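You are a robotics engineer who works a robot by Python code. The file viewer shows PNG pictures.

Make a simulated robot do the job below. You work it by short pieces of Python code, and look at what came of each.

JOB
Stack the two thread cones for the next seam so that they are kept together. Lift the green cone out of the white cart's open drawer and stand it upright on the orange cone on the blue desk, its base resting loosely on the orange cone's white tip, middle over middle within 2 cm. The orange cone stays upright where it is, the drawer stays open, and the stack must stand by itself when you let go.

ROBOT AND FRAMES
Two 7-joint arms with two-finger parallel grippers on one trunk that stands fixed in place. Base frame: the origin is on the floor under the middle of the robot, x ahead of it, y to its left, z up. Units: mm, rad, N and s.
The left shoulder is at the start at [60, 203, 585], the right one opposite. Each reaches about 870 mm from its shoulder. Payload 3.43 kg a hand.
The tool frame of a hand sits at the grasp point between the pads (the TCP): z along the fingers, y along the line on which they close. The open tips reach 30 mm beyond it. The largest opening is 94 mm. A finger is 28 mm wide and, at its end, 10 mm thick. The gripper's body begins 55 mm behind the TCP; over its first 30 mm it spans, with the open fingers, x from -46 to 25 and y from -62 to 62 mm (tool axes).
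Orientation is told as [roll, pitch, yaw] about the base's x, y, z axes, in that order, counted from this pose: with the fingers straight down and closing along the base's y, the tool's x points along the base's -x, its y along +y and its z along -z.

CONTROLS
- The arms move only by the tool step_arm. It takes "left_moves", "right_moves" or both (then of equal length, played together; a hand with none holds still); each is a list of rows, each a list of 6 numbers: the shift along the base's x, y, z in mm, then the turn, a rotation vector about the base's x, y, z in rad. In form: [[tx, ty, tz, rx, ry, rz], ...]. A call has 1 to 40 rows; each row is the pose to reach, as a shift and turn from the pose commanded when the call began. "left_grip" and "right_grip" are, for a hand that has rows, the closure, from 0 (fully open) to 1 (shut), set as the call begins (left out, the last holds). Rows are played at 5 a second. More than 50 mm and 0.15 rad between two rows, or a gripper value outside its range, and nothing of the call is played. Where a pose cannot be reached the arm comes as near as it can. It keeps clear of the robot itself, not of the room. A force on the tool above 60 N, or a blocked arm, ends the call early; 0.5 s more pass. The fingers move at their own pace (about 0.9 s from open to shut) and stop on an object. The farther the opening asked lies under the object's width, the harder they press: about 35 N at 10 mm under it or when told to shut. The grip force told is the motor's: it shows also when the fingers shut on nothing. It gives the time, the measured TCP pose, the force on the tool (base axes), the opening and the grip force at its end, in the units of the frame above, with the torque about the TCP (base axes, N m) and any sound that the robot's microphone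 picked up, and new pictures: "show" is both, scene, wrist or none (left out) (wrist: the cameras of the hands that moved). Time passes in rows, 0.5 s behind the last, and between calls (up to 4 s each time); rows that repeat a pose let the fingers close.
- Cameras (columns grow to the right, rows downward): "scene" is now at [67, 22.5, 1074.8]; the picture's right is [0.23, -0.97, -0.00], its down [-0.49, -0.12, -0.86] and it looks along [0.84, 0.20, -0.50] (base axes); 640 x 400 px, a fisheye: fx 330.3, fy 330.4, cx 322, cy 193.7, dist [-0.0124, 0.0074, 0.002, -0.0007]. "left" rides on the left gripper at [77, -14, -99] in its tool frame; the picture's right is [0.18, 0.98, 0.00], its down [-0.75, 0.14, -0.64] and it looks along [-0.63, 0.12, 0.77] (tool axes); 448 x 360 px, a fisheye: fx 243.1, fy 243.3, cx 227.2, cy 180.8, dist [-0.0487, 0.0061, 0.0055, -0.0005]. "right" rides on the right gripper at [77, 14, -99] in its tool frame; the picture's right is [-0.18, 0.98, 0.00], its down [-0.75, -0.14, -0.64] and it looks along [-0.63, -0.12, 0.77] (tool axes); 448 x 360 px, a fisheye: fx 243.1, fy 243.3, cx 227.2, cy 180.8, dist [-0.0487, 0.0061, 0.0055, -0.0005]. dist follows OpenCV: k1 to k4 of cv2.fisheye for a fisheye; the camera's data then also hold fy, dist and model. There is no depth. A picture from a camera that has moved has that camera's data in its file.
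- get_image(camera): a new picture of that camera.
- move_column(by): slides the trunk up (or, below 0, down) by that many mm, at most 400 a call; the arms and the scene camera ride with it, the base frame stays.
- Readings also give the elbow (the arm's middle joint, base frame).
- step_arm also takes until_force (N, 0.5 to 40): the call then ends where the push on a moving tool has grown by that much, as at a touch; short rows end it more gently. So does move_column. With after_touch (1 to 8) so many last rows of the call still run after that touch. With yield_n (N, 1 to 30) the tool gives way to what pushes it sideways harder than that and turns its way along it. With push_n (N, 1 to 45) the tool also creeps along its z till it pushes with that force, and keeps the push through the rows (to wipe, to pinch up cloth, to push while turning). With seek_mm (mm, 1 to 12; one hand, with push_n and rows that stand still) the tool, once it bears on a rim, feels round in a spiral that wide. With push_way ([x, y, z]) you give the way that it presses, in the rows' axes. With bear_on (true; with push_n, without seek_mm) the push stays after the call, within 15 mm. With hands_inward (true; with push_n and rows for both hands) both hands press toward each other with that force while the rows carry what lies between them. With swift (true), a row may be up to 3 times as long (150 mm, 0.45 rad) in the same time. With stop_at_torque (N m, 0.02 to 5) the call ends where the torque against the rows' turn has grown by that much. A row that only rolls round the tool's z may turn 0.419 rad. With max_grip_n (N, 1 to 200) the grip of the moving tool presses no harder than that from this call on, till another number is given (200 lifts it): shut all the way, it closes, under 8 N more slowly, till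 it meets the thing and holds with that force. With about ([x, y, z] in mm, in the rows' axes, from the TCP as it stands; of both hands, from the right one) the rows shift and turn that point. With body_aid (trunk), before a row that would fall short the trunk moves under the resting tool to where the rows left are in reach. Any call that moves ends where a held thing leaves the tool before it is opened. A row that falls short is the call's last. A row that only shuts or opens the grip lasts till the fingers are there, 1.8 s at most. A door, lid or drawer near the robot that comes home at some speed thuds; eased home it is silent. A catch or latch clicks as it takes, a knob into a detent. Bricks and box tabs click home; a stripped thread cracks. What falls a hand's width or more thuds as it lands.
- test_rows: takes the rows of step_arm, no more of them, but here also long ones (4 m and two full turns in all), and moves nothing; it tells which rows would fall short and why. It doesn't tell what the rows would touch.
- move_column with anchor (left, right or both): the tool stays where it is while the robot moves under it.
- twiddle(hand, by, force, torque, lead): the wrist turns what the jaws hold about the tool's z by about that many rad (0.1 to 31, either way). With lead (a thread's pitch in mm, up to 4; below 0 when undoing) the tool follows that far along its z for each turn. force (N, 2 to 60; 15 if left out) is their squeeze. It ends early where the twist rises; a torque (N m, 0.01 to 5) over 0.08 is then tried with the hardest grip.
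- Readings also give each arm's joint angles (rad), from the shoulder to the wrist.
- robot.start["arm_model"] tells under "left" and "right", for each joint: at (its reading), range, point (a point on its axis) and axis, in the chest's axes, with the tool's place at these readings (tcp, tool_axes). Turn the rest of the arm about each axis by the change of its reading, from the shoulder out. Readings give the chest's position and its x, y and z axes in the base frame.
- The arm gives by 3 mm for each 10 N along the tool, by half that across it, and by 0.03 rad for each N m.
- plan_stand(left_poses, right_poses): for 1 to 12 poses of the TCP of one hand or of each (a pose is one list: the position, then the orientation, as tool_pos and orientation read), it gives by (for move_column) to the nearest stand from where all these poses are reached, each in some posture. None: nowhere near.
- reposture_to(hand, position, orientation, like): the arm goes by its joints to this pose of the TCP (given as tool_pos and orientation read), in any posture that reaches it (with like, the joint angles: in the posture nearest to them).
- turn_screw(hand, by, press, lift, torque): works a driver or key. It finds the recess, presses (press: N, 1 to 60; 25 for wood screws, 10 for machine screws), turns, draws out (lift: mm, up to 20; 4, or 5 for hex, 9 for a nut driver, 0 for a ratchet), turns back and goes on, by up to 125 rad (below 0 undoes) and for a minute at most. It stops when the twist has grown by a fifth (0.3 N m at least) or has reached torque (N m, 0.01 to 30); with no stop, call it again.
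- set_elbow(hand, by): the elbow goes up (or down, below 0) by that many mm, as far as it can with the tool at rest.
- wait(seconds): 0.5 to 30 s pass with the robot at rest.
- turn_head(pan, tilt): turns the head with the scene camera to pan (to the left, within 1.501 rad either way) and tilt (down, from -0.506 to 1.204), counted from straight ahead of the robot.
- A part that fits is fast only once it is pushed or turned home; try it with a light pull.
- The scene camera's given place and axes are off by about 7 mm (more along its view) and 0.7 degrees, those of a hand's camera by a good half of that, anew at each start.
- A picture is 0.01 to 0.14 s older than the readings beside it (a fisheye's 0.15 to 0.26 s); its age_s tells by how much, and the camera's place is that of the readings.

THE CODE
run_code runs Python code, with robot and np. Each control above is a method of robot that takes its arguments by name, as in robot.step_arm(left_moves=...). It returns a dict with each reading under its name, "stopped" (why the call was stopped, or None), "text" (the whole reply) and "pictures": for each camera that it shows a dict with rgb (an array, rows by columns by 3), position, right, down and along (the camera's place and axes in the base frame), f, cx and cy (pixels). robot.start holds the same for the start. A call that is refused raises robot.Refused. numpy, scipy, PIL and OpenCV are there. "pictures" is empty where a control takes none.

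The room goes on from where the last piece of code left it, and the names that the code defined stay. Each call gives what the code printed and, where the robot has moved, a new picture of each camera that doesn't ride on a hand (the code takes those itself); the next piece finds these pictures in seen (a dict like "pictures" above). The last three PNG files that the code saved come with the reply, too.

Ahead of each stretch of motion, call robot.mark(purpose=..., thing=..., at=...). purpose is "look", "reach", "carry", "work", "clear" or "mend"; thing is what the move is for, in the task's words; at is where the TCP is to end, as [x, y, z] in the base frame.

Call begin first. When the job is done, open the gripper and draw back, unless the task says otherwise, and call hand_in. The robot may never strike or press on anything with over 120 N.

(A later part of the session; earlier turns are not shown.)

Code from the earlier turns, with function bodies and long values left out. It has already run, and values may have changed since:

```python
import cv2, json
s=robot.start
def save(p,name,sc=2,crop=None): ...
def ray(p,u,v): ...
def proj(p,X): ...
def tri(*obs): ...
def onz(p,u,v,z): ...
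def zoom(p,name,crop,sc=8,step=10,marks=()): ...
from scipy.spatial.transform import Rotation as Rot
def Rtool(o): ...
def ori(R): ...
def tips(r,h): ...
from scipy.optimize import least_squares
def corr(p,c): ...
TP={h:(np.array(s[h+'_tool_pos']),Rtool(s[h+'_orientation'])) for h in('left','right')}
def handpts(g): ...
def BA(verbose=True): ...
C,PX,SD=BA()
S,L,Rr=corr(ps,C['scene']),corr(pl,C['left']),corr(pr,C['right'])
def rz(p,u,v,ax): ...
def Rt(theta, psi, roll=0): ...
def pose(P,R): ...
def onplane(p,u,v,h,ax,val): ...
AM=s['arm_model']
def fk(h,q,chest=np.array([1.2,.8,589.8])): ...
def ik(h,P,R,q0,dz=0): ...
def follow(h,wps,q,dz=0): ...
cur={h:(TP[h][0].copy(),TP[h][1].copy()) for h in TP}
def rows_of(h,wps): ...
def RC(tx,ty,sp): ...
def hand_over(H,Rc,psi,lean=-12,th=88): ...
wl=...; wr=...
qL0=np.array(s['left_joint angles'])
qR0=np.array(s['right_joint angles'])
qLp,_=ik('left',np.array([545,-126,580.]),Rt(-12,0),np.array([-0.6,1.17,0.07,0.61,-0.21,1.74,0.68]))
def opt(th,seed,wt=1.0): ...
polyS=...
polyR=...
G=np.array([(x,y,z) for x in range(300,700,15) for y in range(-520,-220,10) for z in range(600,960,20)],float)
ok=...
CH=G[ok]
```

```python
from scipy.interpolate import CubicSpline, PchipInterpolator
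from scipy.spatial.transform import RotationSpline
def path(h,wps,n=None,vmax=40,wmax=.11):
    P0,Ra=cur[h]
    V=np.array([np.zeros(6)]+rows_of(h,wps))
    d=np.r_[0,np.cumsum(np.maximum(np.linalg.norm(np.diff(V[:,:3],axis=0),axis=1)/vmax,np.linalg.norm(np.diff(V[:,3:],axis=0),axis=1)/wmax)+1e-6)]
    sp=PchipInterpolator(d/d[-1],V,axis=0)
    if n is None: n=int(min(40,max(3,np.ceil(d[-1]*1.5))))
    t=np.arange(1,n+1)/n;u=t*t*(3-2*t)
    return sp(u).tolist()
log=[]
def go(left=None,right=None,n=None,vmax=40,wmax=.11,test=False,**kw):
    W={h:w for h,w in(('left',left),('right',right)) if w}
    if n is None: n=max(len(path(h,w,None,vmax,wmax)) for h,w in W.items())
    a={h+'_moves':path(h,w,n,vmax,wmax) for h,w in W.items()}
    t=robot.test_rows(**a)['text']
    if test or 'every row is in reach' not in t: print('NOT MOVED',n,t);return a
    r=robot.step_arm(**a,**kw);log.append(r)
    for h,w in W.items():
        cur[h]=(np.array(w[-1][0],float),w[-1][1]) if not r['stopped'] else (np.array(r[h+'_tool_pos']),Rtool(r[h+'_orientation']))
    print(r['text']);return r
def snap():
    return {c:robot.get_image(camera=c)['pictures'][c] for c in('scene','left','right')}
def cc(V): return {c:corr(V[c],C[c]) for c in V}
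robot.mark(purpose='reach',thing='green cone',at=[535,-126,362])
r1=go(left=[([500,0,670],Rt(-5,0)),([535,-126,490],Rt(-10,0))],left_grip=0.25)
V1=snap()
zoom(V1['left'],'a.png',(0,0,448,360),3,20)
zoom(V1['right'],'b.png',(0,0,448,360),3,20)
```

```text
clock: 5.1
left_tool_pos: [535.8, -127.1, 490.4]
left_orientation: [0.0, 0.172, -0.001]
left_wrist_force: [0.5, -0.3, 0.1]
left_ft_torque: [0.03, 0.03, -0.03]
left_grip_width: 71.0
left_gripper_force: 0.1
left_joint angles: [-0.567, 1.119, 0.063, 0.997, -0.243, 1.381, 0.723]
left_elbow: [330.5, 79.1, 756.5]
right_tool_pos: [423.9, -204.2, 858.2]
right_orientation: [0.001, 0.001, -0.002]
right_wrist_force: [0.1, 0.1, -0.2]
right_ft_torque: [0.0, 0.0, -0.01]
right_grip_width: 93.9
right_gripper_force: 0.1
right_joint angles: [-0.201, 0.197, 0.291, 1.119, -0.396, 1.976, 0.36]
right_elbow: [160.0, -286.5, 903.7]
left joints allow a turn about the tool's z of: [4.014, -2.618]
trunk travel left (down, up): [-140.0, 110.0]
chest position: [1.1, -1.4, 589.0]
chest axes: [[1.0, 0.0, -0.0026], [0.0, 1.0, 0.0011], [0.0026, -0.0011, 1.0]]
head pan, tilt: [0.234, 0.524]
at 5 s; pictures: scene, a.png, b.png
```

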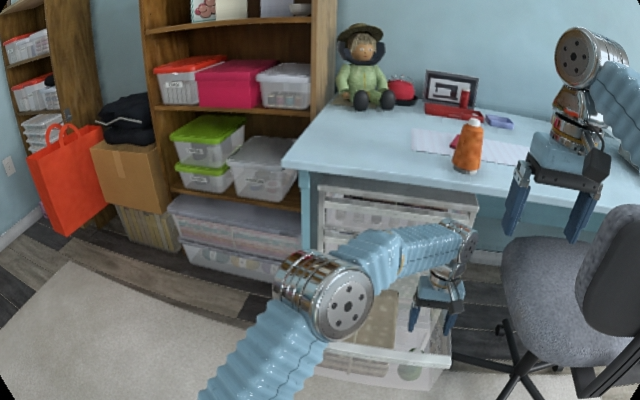

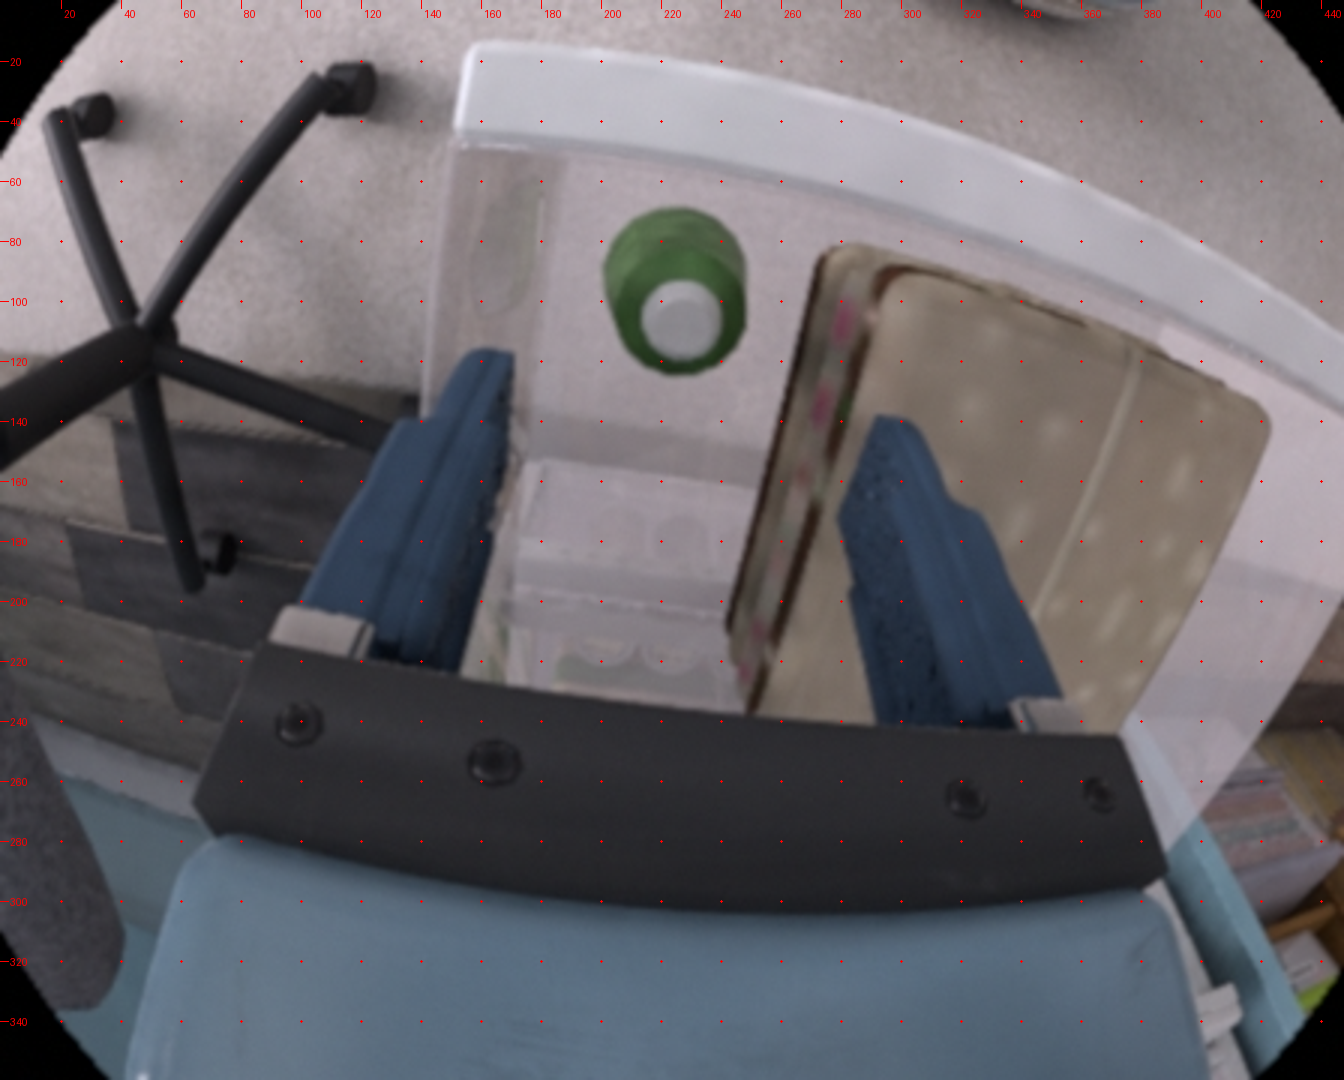

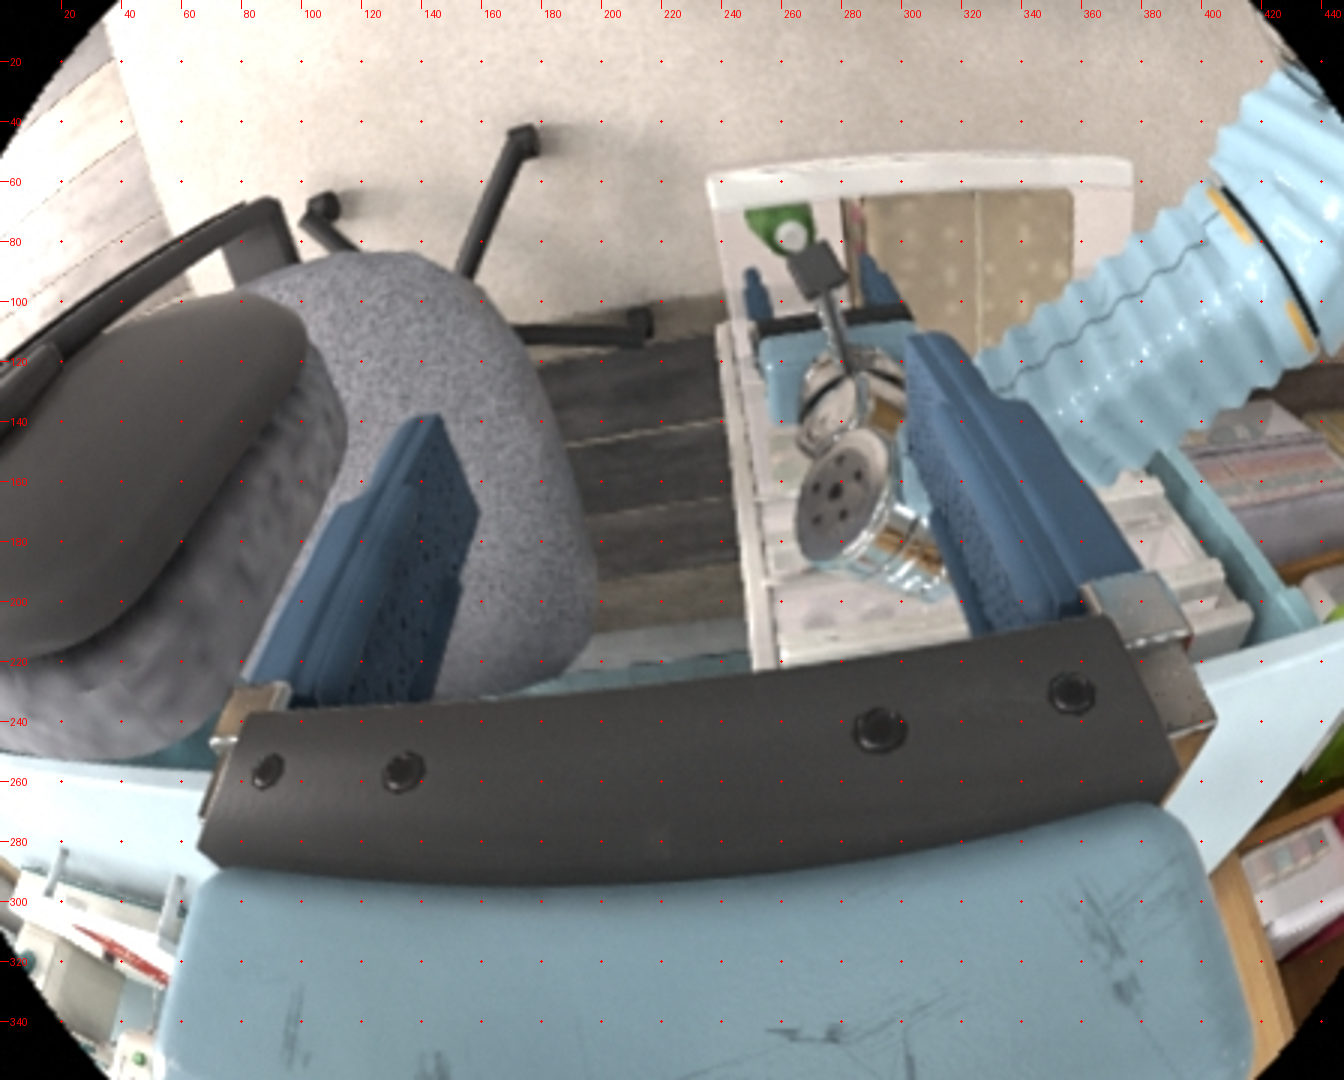

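```python
W1=cc(V1);L1=W1['left']
print(tri((L1,226.8,108.2),(L,99,73),(Rr,263.3,78.6)))
print('rim',tri((L1,150.5,45),(L,66,62),(Rr,237,69.5)))
print('wall',[onz(L1,u,v,442) for u,v in[(148,55),(140,130)]])
print('fabric',[onz(L1,u,v,383) for u,v in[(292,100),(252,232)]],[onz(L1,u,v,255) for u,v in[(272,88),(243,205)]])
print('base circle',onz(L1,224.7,92.3,267),onz(L1,201,92.3,267),onz(L1,248.3,92.3,267),onz(L1,224.7,68.5,267))
print('top circle',onz(L1,204,103,350),onz(L1,248,103,350),onz(L1,226,124.5,350))
zoom(V1['left'],'a.png',(190,58,260,135),12,marks=[[529,-126,367]])
```

```text
(array([ 528.3, -125.5,  367.8]), [0.9, 0.7, 0.8])
rim (array([ 476.2, -186.9,  441.1]), [0.8, 0.2, 0.9])
wall [array([ 482.6, -186.6,  442. ]), array([ 534.9, -187.1,  442. ])]
fabric [array([504.3, -68.7, 383. ]), array([663.1, -69.3, 383. ])] [array([510.1, -58.5, 255. ]), array([714.2, -57.1, 255. ])]
base circle [ 528.2 -123.9  267. ] [ 533.4 -155.6  267. ] [522.1 -92.3 267. ] [ 495.2 -130.   267. ]
top circle [ 530.1 -147.5  350. ] [ 522.1 -102.8  350. ] [ 549.6 -120.9  350. ]
at 5 s; pictures: a.png
```

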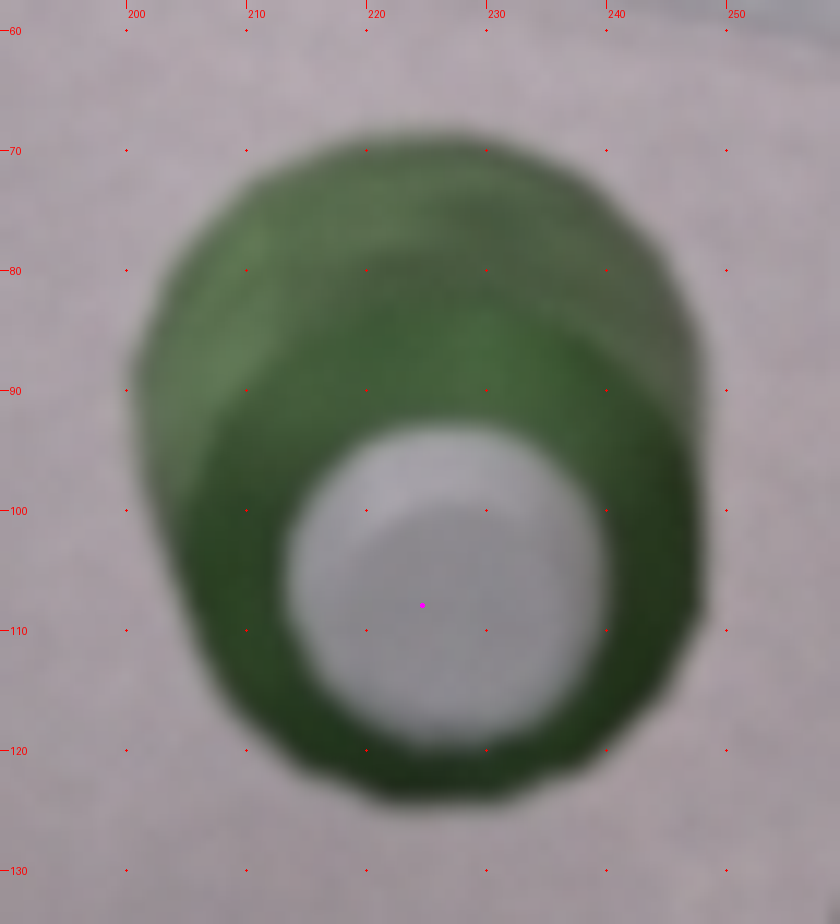

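```python
robot.mark(purpose='reach',thing='green cone',at=[532,-124,360])
r2=go(left=[([532,-124,360],Rt(-10,0))],left_grip=0.31,n=10)
V2=snap()
zoom(V2['left'],'a.png',(0,0,448,360),3,20)
zoom(V2['right'],'b.png',(215,30,345,140),8,10)
```

```text
clock: 7.5
left_tool_pos: [529.7, -124.2, 357.8]
left_orientation: [0.002, 0.174, -0.001]
left_wrist_force: [-0.6, 0.4, 0.0]
left_ft_torque: [-0.01, 0.0, 0.0]
left_grip_width: 64.7
left_gripper_force: 0.0
left_joint angles: [-0.518, 1.279, 0.031, 1.093, -0.262, 1.119, 0.719]
left_elbow: [352.1, 66.1, 703.1]
right_tool_pos: [423.8, -204.2, 858.2]
right_orientation: [0.001, 0.001, -0.002]
right_wrist_force: [0.4, 0.0, -0.2]
right_ft_torque: [-0.01, -0.03, -0.06]
right_grip_width: 93.9
right_gripper_force: 0.0
right_joint angles: [-0.201, 0.197, 0.291, 1.119, -0.396, 1.976, 0.36]
right_elbow: [160.0, -286.5, 903.7]
left joints allow a turn about the tool's z of: [4.014, -2.793]
trunk travel left (down, up): [-140.0, 110.0]
chest position: [1.2, -1.4, 589.0]
chest axes: [[1.0, 0.0, -0.0027], [0.0, 1.0, 0.0012], [0.0027, -0.0012, 1.0]]
head pan, tilt: [0.234, 0.524]
at 8 s; pictures: scene, a.png, b.png
```

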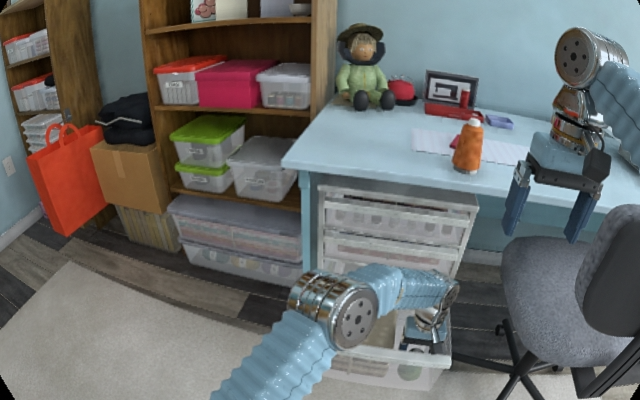

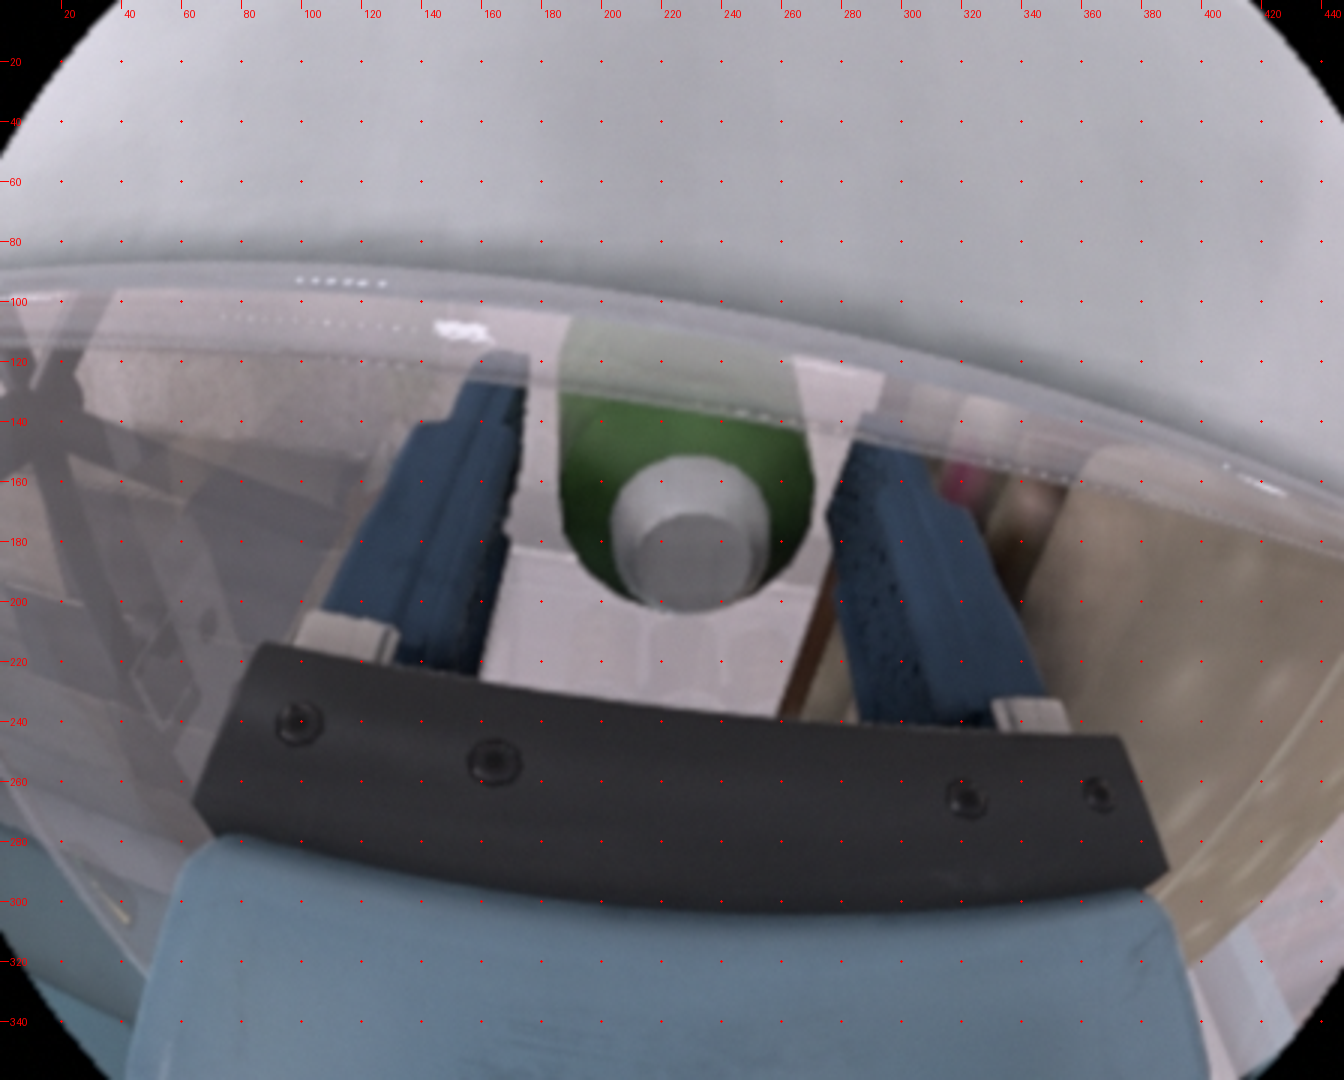

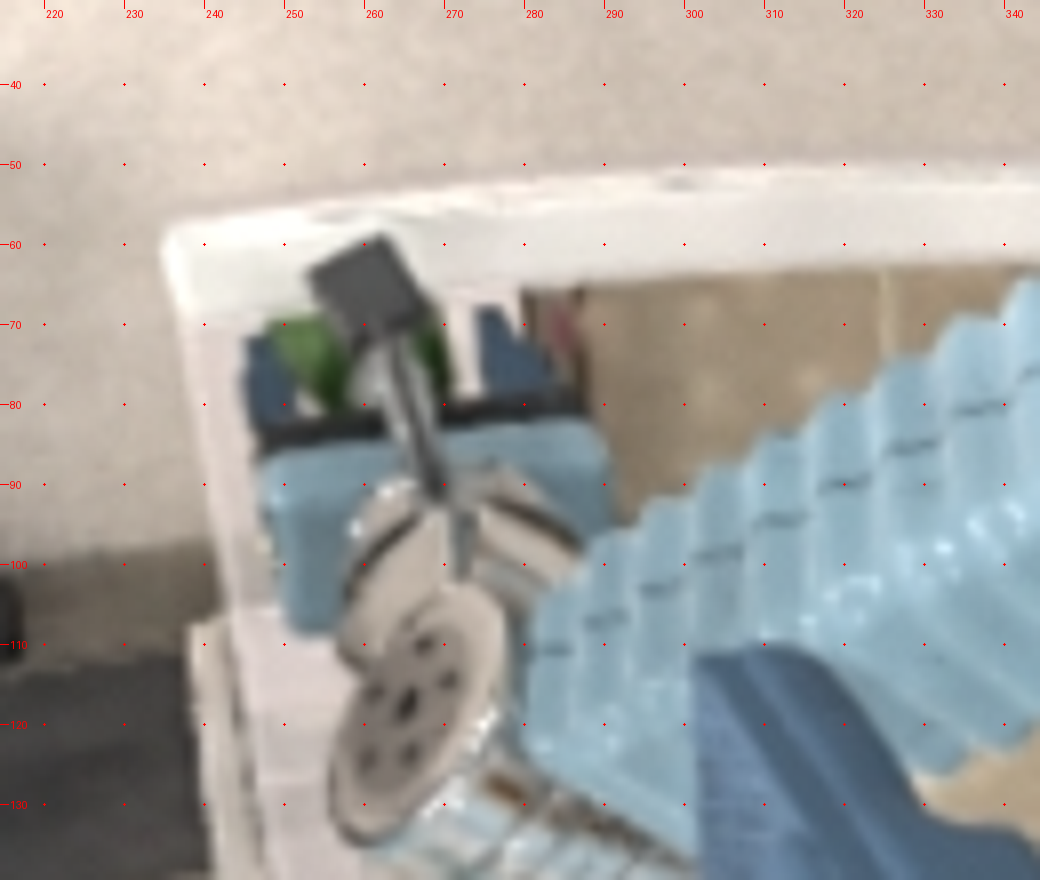

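```python
W2=cc(V2);L2=W2['left']
g=tri((L2,230.3,187.3),(L1,227.2,109.4));print(g)
g2=tri((L2,230.3,187.3),(L1,227.2,109.4),(L,99,73),(Rr,263.3,78.6));print(g2)
if abs(g[0][0]-526)<6:
    robot.mark(purpose='reach',thing='green cone',at=[532,-124,360])
    r3=robot.step_arm(left_moves=[[0]*6],left_grip=1,max_grip_n=25);print(r3['text'])
    V3=snap();zoom(V3['left'],'a.png',(130,80,330,250),6,10)
```

```text
(array([ 528.6, -124.5,  369.6]), [0.3, 0.3])
(array([ 528.5, -125.1,  369. ]), [0.5, 0.9, 0.2, 1.5])
clock: 9.2
left_tool_pos: [530.0, -124.2, 358.1]
left_orientation: [-0.003, 0.171, -0.001]
left_wrist_force: [-0.3, -0.8, -0.1]
left_mean force: [0.0, -0.04, 0.1]
left_ft_torque: [0.0, -0.01, -0.01]
left_grip_width: 42.8
left_gripper_force: 19.9
left_joint angles: [-0.52, 1.272, 0.03, 1.103, -0.264, 1.107, 0.721]
left_elbow: [353.6, 68.5, 707.9]
right_tool_pos: [423.9, -204.2, 858.2]
right_orientation: [0.001, 0.001, -0.002]
right_wrist_force: [0.6, 0.3, 0.2]
right_mean force: [-0.16, 0.07, 0.0]
right_ft_torque: [-0.03, 0.01, 0.01]
right_grip_width: 93.9
right_gripper_force: 0.0
right_joint angles: [-0.201, 0.197, 0.291, 1.119, -0.396, 1.976, 0.36]
right_elbow: [160.0, -286.5, 903.7]
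left joints allow a turn about the tool's z of: [4.014, -2.793]
trunk travel left (down, up): [-140.0, 110.0]
chest position: [1.2, -1.4, 589.0]
chest axes: [[1.0, 0.0, -0.0027], [0.0, 1.0, 0.0012], [0.0027, -0.0012, 1.0]]
head pan, tilt: [0.234, 0.524]
at 9 s; pictures: scene, a.png
```

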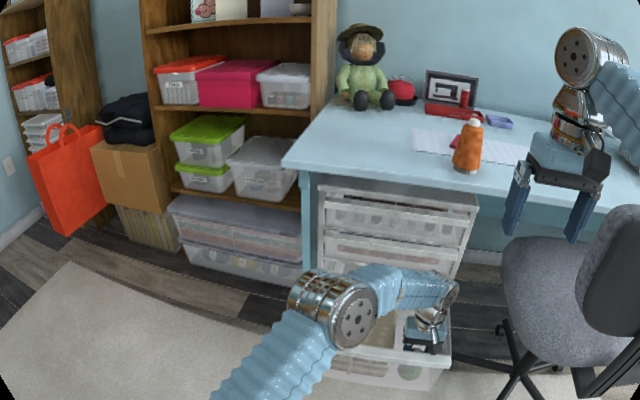

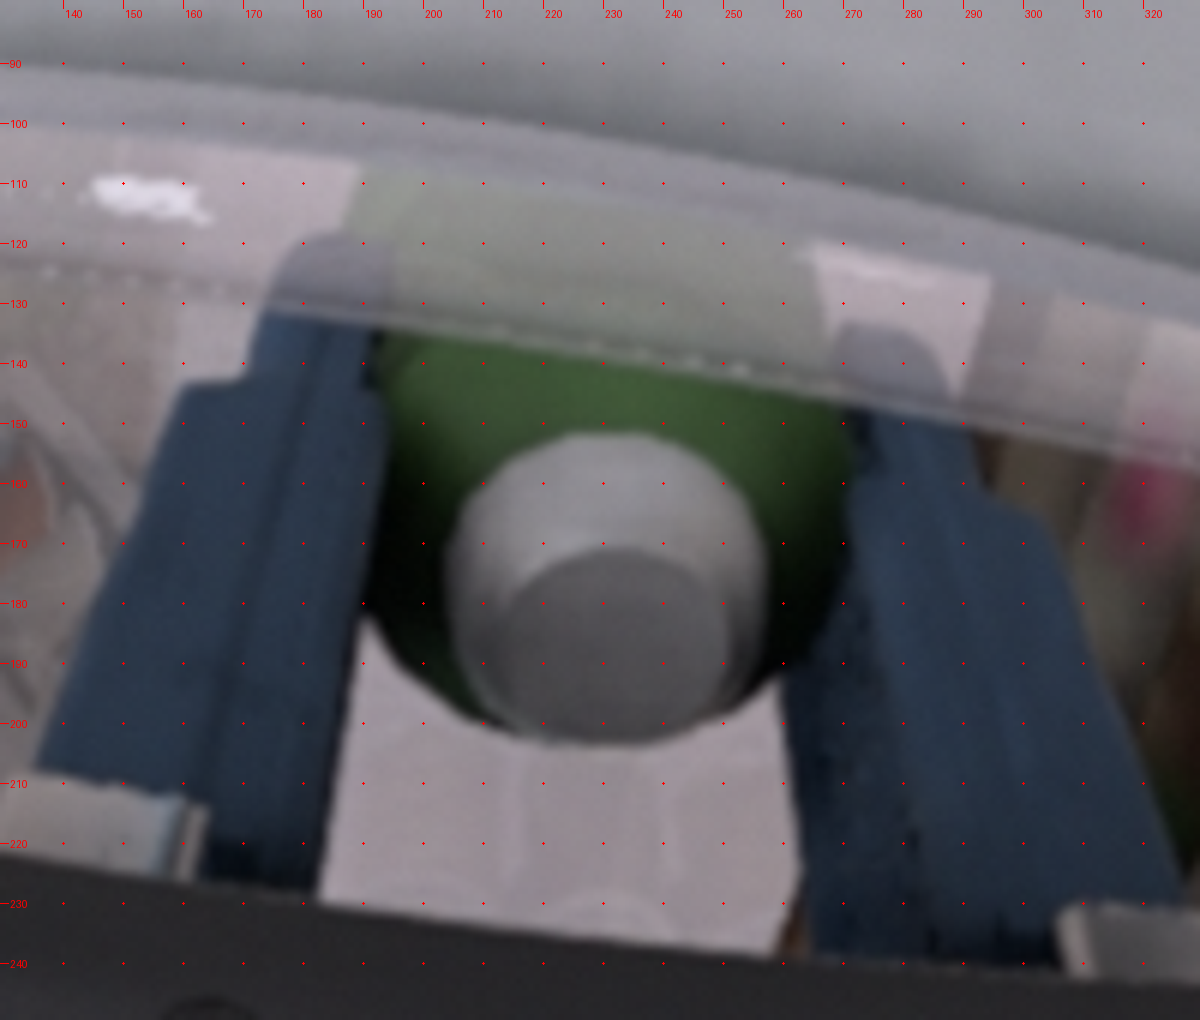

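```python
RLg=Rt(-10,0);top_t=RLg.T@np.array([-1.4,0,11.4]);TH=78
def ho(H,Rc,psi):
    a=Rc[:,2];RL=Rc@RLg;RR=Rc@Rt(TH,psi);top=np.array(H)+67*a
    return top-RL@top_t,RL,np.array(H)-RR[:,2]*6,RR
def hull(P,R,w=94):
    p=[[x,y,z] for x in(-14,14) for y in(-w/2-12,-w/2,w/2,w/2+12) for z in(30,10,-10,-30,-50)]
    p+=[[x,y,z] for x in(-46,-20,0,25) for y in(-50,-25,0,25,50) for z in(-55,-80,-105)]
    p+=[[x,y,z] for x in(57,100) for y in(-32,0,32) for z in(-90,-128)]
    p+=[[45*np.cos(a),45*np.sin(a),z] for a in np.arange(8)*np.pi/4 for z in(-130,-170,-205,-240)]
    return np.array(p)@R.T+P
from scipy.spatial.distance import cdist
def absrow(h,row): return cur[h][0]+row[:3],Rot.from_rotvec(row[3:]).as_matrix()@cur[h][1]
Hh=[540,10,775];Rc=RC(-32,0,5);PSI=60
PL,RL,PR,RR=ho(Hh,Rc,PSI);print(PL,RL[:,2],PR,RR[:,2],RR[:,0])
wl=[([533,-124,470],RLg),([533,-122,575],RLg),(PL,RL)]
pre=PR-RR[:,2]*80
wr=[(pre,RR)]
follow('left',wl+[(PL-RL[:,2]*60,RL)],np.array(r3['left_joint angles']))
follow('right',wr+[(PR,RR),([610,-110,930],Rt(TH,35)),([724,-147,960],Rt(TH,25)),([724,-147,938],Rt(TH,25))],np.array(r3['right_joint angles']))
Lr=path('left',wl,24);Rw=path('right',wr,18)
Lrows=Lr+[Lr[-1]]*9;Rrows=[[0.]*6]*15+Rw
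for i,(a,b) in enumerate(zip(Lrows,Rrows)):
    A=hull(*absrow('left',np.array(a)),43);B=hull(*absrow('right',np.array(b)))
    if i%2==0: print(i,absrow('left',np.array(a))[0].round(),'gap',cdist(A,B).min().round(),'Lxmax',A[:,0].max().round(),'R min y',B[B[:,1].argmin()].round(),'chair',cdist(B,CH[CH[:,2]<=840]).min().round())
print(np.abs(np.diff(Lrows,axis=0)).max(0),np.linalg.norm(np.diff(Rrows,axis=0)[:,3:],axis=1).max())
print(robot.test_rows(left_moves=Lrows,right_moves=Rrows)['text'])
print(robot.test_rows(left_moves=Lrows+[Lrows[-1]],right_moves=Rrows+rows_of('right',[(PR,RR)]))['text'])
```

```text
[541.39467258  39.56698826 822.08681444] [-0.17298739 -0.53470333 -0.82714431] [537.51970177   6.15027645 778.87656411] [ 0.41338304  0.64162059 -0.64609402] [-0.08786728 -0.67813864 -0.72966247]
left [533, -124, 470] [-0.56  1.13  0.05  1.03 -0.24  1.34  0.72] err 0.0 elbow [335.  78. 752.] wrist [ 569. -124.  672.]
left [533, -122, 575] [-0.6   1.07  0.06  0.83 -0.22  1.6   0.71] err 0.0 elbow [320.  78. 775.] wrist [ 569. -122.  777.]
left [541.39467258  39.56698826 822.08681444] [-0.29  0.77  0.23  0.46  0.13  1.98  0.58] err 0.0 elbow [311. 200. 823.] wrist [577. 149. 992.]
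left [551.77391621  71.64918802 871.71547309] [-0.22  0.74  0.42  0.37  0.    2.01  0.62] err 27.5 elbow [307. 215. 827.] wrist [ 556.  190. 1024.]
right [504.44905867 -45.17937082 830.56408558] [-0.04  0.11  0.4   1.56  0.17  0.92 -1.01] err 0.0 elbow [ 131. -301.  909.] wrist [ 420. -177.  963.]
right [537.51970177   6.15027645 778.87656411] [-0.11  0.26  0.4   1.59  0.08  0.74 -0.95] err 0.0 elbow [ 178. -287.  899.] wrist [ 453. -125.  911.]
right [610, -110, 930] [ 0.02  0.15  0.35  1.43  0.37  0.44 -0.77] err 0.0 elbow [ 145. -306.  904.] wrist [ 446. -225.  973.]
right [724, -147, 960] [-0.18  0.52  0.12  0.78  0.07  0.62 -0.47] err 0.0 elbow [ 257. -261.  863.] wrist [ 542. -232. 1003.]
right [724, -147, 938] [-0.14  0.48  0.15  0.92  0.09  0.53 -0.5 ] err 0.0 elbow [ 246. -271.  868.] wrist [ 542. -232.  981.]
0 [ 532. -124.  363.] gap 240.0 Lxmax 618.0 R min y [ 441. -262.  909.] chair 30.0
2 [ 532. -124.  382.] gap 222.0 Lxmax 618.0 R min y [ 441. -262.  909.] chair 30.0
4 [ 533. -124.  417.] gap 191.0 Lxmax 619.0 R min y [ 441. -262.  909.] chair 30.0
6 [ 533. -124.  465.] gap 151.0 Lxmax 619.0 R min y [ 441. -262.  909.] chair 30.0
8 [ 533. -123.  522.] gap 111.0 Lxmax 619.0 R min y [ 441. -262.  909.] chair 30.0
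10 [ 533. -122.  583.] gap 92.0 Lxmax 619.0 R min y [ 441. -262.  909.] chair 30.0
12 [ 534. -109.  640.] gap 48.0 Lxmax 620.0 R min y [ 441. -262.  909.] chair 30.0
14 [535. -82. 694.] gap 51.0 Lxmax 622.0 R min y [ 441. -262.  909.] chair 30.0
16 [537. -47. 742.] gap 85.0 Lxmax 624.0 R min y [ 416. -258.  907.] chair 36.0
18 [539. -11. 779.] gap 119.0 Lxmax 626.0 R min y [ 427. -246.  902.] chair 54.0
20 [540.  19. 806.] gap 111.0 Lxmax 627.0 R min y [ 338. -237.  951.] chair 82.0
22 [541.  37. 820.] gap 101.0 Lxmax 627.0 R min y [ 354. -237.  928.] chair 74.0
24 [541.  40. 822.] gap 83.0 Lxmax 627.0 R min y [ 379. -235.  903.] chair 65.0
26 [541.  40. 822.] gap 66.0 Lxmax 627.0 R min y [ 394. -234. 1010.] chair 68.0
28 [541.  40. 822.] gap 56.0 Lxmax 627.0 R min y [ 410. -234.  989.] chair 82.0
30 [541.  40. 822.] gap 41.0 Lxmax 627.0 R min y [ 425. -233.  975.] chair 94.0
32 [541.  40. 822.] gap 35.0 Lxmax 627.0 R min y [ 431. -232.  970.] chair 99.0
[ 0.97549646 18.49239349 30.5779191   0.06485906  0.00283181  0.00987569] 0.12670617860147962
every row is in reach
every row is in reach
at 9 s; pictures: scene
```

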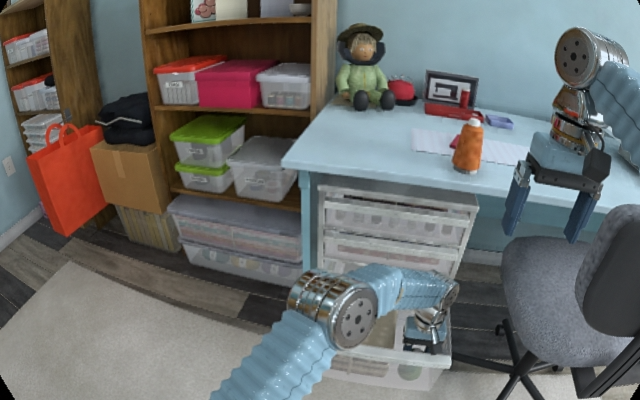

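```python
Hh=[522,10,755];Rc=RC(-36,-3,12);PSI=55
PL,RL,PR,RR=ho(Hh,Rc,PSI);print(PL,RL[:,2],PR,RR[:,2],RR[:,0])
wl=[([533,-124,470],RLg),([532,-118,580],RLg),(PL,RL)]
pre=PR-RR[:,2]*75
wr=[(pre,RR)]
follow('left',wl+[(PL-RL[:,2]*60,RL)],np.array(r3['left_joint angles']))
follow('right',wr+[(PR,RR),([610,-110,930],Rt(TH,35)),([724,-147,960],Rt(TH,25)),([724,-147,938],Rt(TH,25))],np.array(r3['right_joint angles']))
Lr=path('left',wl,24);Rw=path('right',wr,18)
Lrows=Lr+[Lr[-1]]*7;Rrows=[[0.]*6]*13+Rw
for i,(a,b) in enumerate(zip(Lrows,Rrows)):
    P_,R_=absrow('left',np.array(a));A=hull(P_,R_,43);B=hull(*absrow('right',np.array(b)))
    base=P_+R_@(top_t-RLg.T@[0,0,120])
    if i%2==0: print(i,P_.round(),'base',base.round(),'gap',cdist(A,B).min().round(),'Lxmax',A[:,0].max().round(),'chair',cdist(B,CH[CH[:,2]<=840]).min().round())
print(np.abs(np.diff(Lrows,axis=0)).max(0),np.linalg.norm(np.diff(Rrows,axis=0)[:,3:],axis=1).max())
print(robot.test_rows(left_moves=Lrows,right_moves=Rrows)['text'])
print(robot.test_rows(left_moves=Lrows+[Lrows[-1]],right_moves=Rrows+rows_of('right',[(PR,RR)]))['text'])
def box(P,R,xr,yr,zr,st=3):
    g=np.stack(np.meshgrid(*[np.linspace(a,b,int((b-a)/st)+2) for a,b in(xr,yr,zr)]),-1).reshape(-1,3);return g@R.T+P
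def parts(P,R,w):
    f=np.vstack([box(P,R,(-14,14),(w/2,w/2+10),(10,30)),box(P,R,(-14,14),(-w/2-10,-w/2),(10,30)),box(P,R,(-14,14),(w/2,w/2+16),(-55,12)),box(P,R,(-14,14),(-w/2-16,-w/2),(-55,12))])
    return {'f':f,'b':box(P,R,(-25,25),(-50,50),(-105,-54),5),'bx':box(P,R,(-46,-25),(-50,50),(-105,-54),5),'cam':box(P,R,(55,105),(-35,35),(-130,-88),6)}
from scipy.spatial import cKDTree
def gaps(A,B): return {a+'/'+b:round(float(cKDTree(A[a]).query(B[b])[0].min())) for a in A for b in B}
print(gaps(parts(PL,RL,43),parts(PR,RR,80)));print(gaps(parts(PL,RL,62),parts(PR,RR,54)))
```

```text
[520.65009559  42.92280897 799.80609789] [-0.12198748 -0.61049634 -0.78256838] [519.56284953   6.32559238 759.06927834] [ 0.40619174  0.61240127 -0.67821306] [-0.03628583 -0.73080459 -0.68162159]
left [533, -124, 470] [-0.56  1.13  0.05  1.03 -0.24  1.34  0.72] err 0.0 elbow [335.  78. 752.] wrist [ 569. -124.  672.]
left [532, -118, 580] [-0.6   1.05  0.06  0.84 -0.22  1.6   0.71] err 0.0 elbow [319.  81. 779.] wrist [ 568. -118.  782.]
left [520.65009559  42.92280897 799.80609789] [-0.21  0.51  0.21  1.    0.23  1.63  0.58] err 0.0 elbow [253. 255. 867.] wrist [546. 168. 960.]
left [527.96934421  79.55258955 846.76020074] [-0.2   0.61  0.2   0.66  0.23  1.89  0.62] err 0.0 elbow [278. 244. 850.] wrist [ 553.  205. 1007.]
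right [489.0984687  -39.60450288 809.93525764] [-0.08  0.08  0.38  1.65  0.13  0.88 -1.06] err 0.0 elbow [ 120. -301.  911.] wrist [ 406. -165.  949.]
right [519.56284953   6.32559238 759.06927834] [-0.14  0.22  0.38  1.68  0.05  0.71 -0.99] err 0.0 elbow [ 166. -288.  903.] wrist [ 436. -119.  898.]
right [610, -110, 930] [-0.    0.15  0.32  1.43  0.38  0.44 -0.78] err 0.0 elbow [ 145. -305.  904.] wrist [ 446. -225.  973.]
right [724, -147, 960] [-0.19  0.52  0.1   0.78  0.09  0.62 -0.48] err 0.0 elbow [ 256. -260.  864.] wrist [ 542. -232. 1003.]
right [724, -147, 938] [-0.15  0.48  0.12  0.92  0.12  0.53 -0.52] err 0.0 elbow [ 246. -270.  869.] wrist [ 542. -232.  981.]
0 [ 532. -124.  362.] base [ 531. -124.  254.] gap 240.0 Lxmax 618.0 chair 30.0
2 [ 532. -124.  381.] base [ 531. -124.  273.] gap 223.0 Lxmax 618.0 chair 30.0
4 [ 533. -124.  415.] base [ 531. -124.  307.] gap 193.0 Lxmax 619.0 chair 30.0
6 [ 533. -124.  461.] base [ 532. -124.  353.] gap 154.0 Lxmax 619.0 chair 30.0
8 [ 533. -123.  517.] base [ 531. -123.  408.] gap 114.0 Lxmax 619.0 chair 30.0
10 [ 532. -118.  576.] base [ 531. -118.  467.] gap 93.0 Lxmax 618.0 chair 30.0
12 [ 531. -106.  631.] base [ 529. -110.  522.] gap 57.0 Lxmax 617.0 chair 30.0
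14 [529. -79. 682.] base [527. -94. 574.] gap 45.0 Lxmax 615.0 chair 36.0
16 [526. -44. 726.] base [526. -74. 621.] gap 69.0 Lxmax 611.0 chair 54.0
18 [524.  -8. 761.] base [525. -52. 662.] gap 100.0 Lxmax 605.0 chair 81.0
20 [522.  23. 785.] base [525. -34. 693.] gap 91.0 Lxmax 598.0 chair 71.0
22 [521.  41. 798.] base [525. -23. 710.] gap 79.0 Lxmax 594.0 chair 64.0
24 [521.  43. 800.] base [525. -21. 712.] gap 64.0 Lxmax 594.0 chair 65.0
26 [521.  43. 800.] base [525. -21. 712.] gap 55.0 Lxmax 594.0 chair 79.0
28 [521.  43. 800.] base [525. -21. 712.] gap 38.0 Lxmax 594.0 chair 93.0
30 [521.  43. 800.] base [525. -21. 712.] gap 32.0 Lxmax 594.0 chair 100.0
[ 1.24562331 18.52131639 29.87097701  0.07555332  0.00163058  0.0242218 ] 0.12987957730105154
every row is in reach
every row is in reach
{'f/f': 15, 'f/b': 17, 'f/bx': 11, 'f/cam': 92, 'b/f': 84, 'b/b': 74, 'b/bx': 53, 'b/cam': 157, 'bx/f': 84, 'bx/b': 75, 'bx/bx': 55, 'bx/cam': 163, 'cam/f': 128, 'cam/b': 113, 'cam/bx': 92, 'cam/cam': 194}
{'f/f': 3, 'f/b': 11, 'f/bx': 3, 'f/cam': 87, 'b/f': 85, 'b/b': 74, 'b/bx': 53, 'b/cam': 157, 'bx/f': 85, 'bx/b': 75, 'bx/bx': 55, 'bx/cam': 163, 'cam/f': 127, 'cam/b': 113, 'cam/bx': 92, 'cam/cam': 194}
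at 9 s; pictures: scene
```

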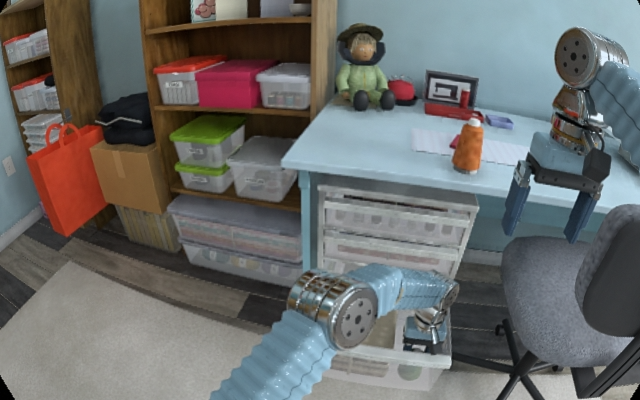

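```python
TH=82
def ho(H,Rc,psi):
    a=Rc[:,2];RL=Rc@RLg;RR=Rc@Rt(TH,psi);top=np.array(H)+70*a
    return top-RL@top_t,RL,np.array(H)-RR[:,2]*6,RR
Hh=[524,10,755];Rc=RC(-38,-2,12);PSI=55
PL,RL,PR,RR=ho(Hh,Rc,PSI)
print(gaps(parts(PL,RL,62),parts(PR,RR,54)))
wl=[([533,-124,470],RLg),([532,-118,580],RLg),(PL,RL)]
pre=PR-RR[:,2]*75;wr=[(pre,RR)]
Lr=path('left',wl,24);Rw=path('right',wr,18)
Lrows=Lr+[Lr[-1]]*7;Rrows=[[0.]*6]*13+Rw
t=robot.test_rows(left_moves=Lrows,right_moves=Rrows)['text'];print(t)
if 'every row' in t:
    robot.mark(purpose='carry',thing='green cone',at=[float(v) for v in PL.round()])
    r4=robot.step_arm(left_moves=Lrows,right_moves=Rrows,right_grip=0.12);print(r4['text'])
    if not r4['stopped']: cur['left']=(PL,RL);cur['right']=(pre,RR)
    V4=snap()
    zoom(V4['left'],'a.png',(0,0,448,360),3,20);zoom(V4['right'],'b.png',(0,0,448,360),3,20);zoom(V4['scene'],'c.png',(300,110,520,300),6,10)
```

```text
{'f/f': 9, 'f/b': 13, 'f/bx': 7, 'f/cam': 93, 'b/f': 91, 'b/b': 81, 'b/bx': 61, 'b/cam': 166, 'bx/f': 91, 'bx/b': 83, 'bx/bx': 63, 'bx/cam': 171, 'cam/f': 134, 'cam/b': 121, 'cam/bx': 100, 'cam/cam': 203}
every row is in reach
clock: 16.5
left_tool_pos: [521.9, 46.0, 800.6]
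left_orientation: [-0.674, 0.23, 0.069]
left_wrist_force: [0.1, -0.8, -0.3]
left_ft_torque: [0.05, -0.02, 0.04]
left_grip_width: 42.8
left_gripper_force: 20.5
left_joint angles: [-0.192, 0.504, 0.197, 1.019, 0.276, 1.63, 0.555]
left_elbow: [253.1, 259.5, 867.8]
right_tool_pos: [486.7, -41.5, 807.7]
right_orientation: [-0.389, -0.778, 1.535]
right_wrist_force: [0.6, 0.1, 1.1]
right_ft_torque: [-0.01, 0.01, -0.02]
right_grip_width: 82.9
right_gripper_force: 0.0
right_joint angles: [-0.073, 0.059, 0.36, 1.684, 0.201, 0.855, -1.121]
right_elbow: [114.1, -304.8, 913.0]
left joints allow a turn about the tool's z of: [3.84, -2.618]
right joints allow a turn about the tool's z of: [4.014, -1.92]
trunk travel left (down, up): [-140.0, 110.0]
chest position: [0.2, 0.3, 589.5]
chest axes: [[1.0, 0.0, -0.0023], [0.0, 1.0, 0.0001], [0.0023, -0.0001, 1.0]]
head pan, tilt: [0.234, 0.524]
at 17 s; pictures: scene, a.png, b.png, c.png
```

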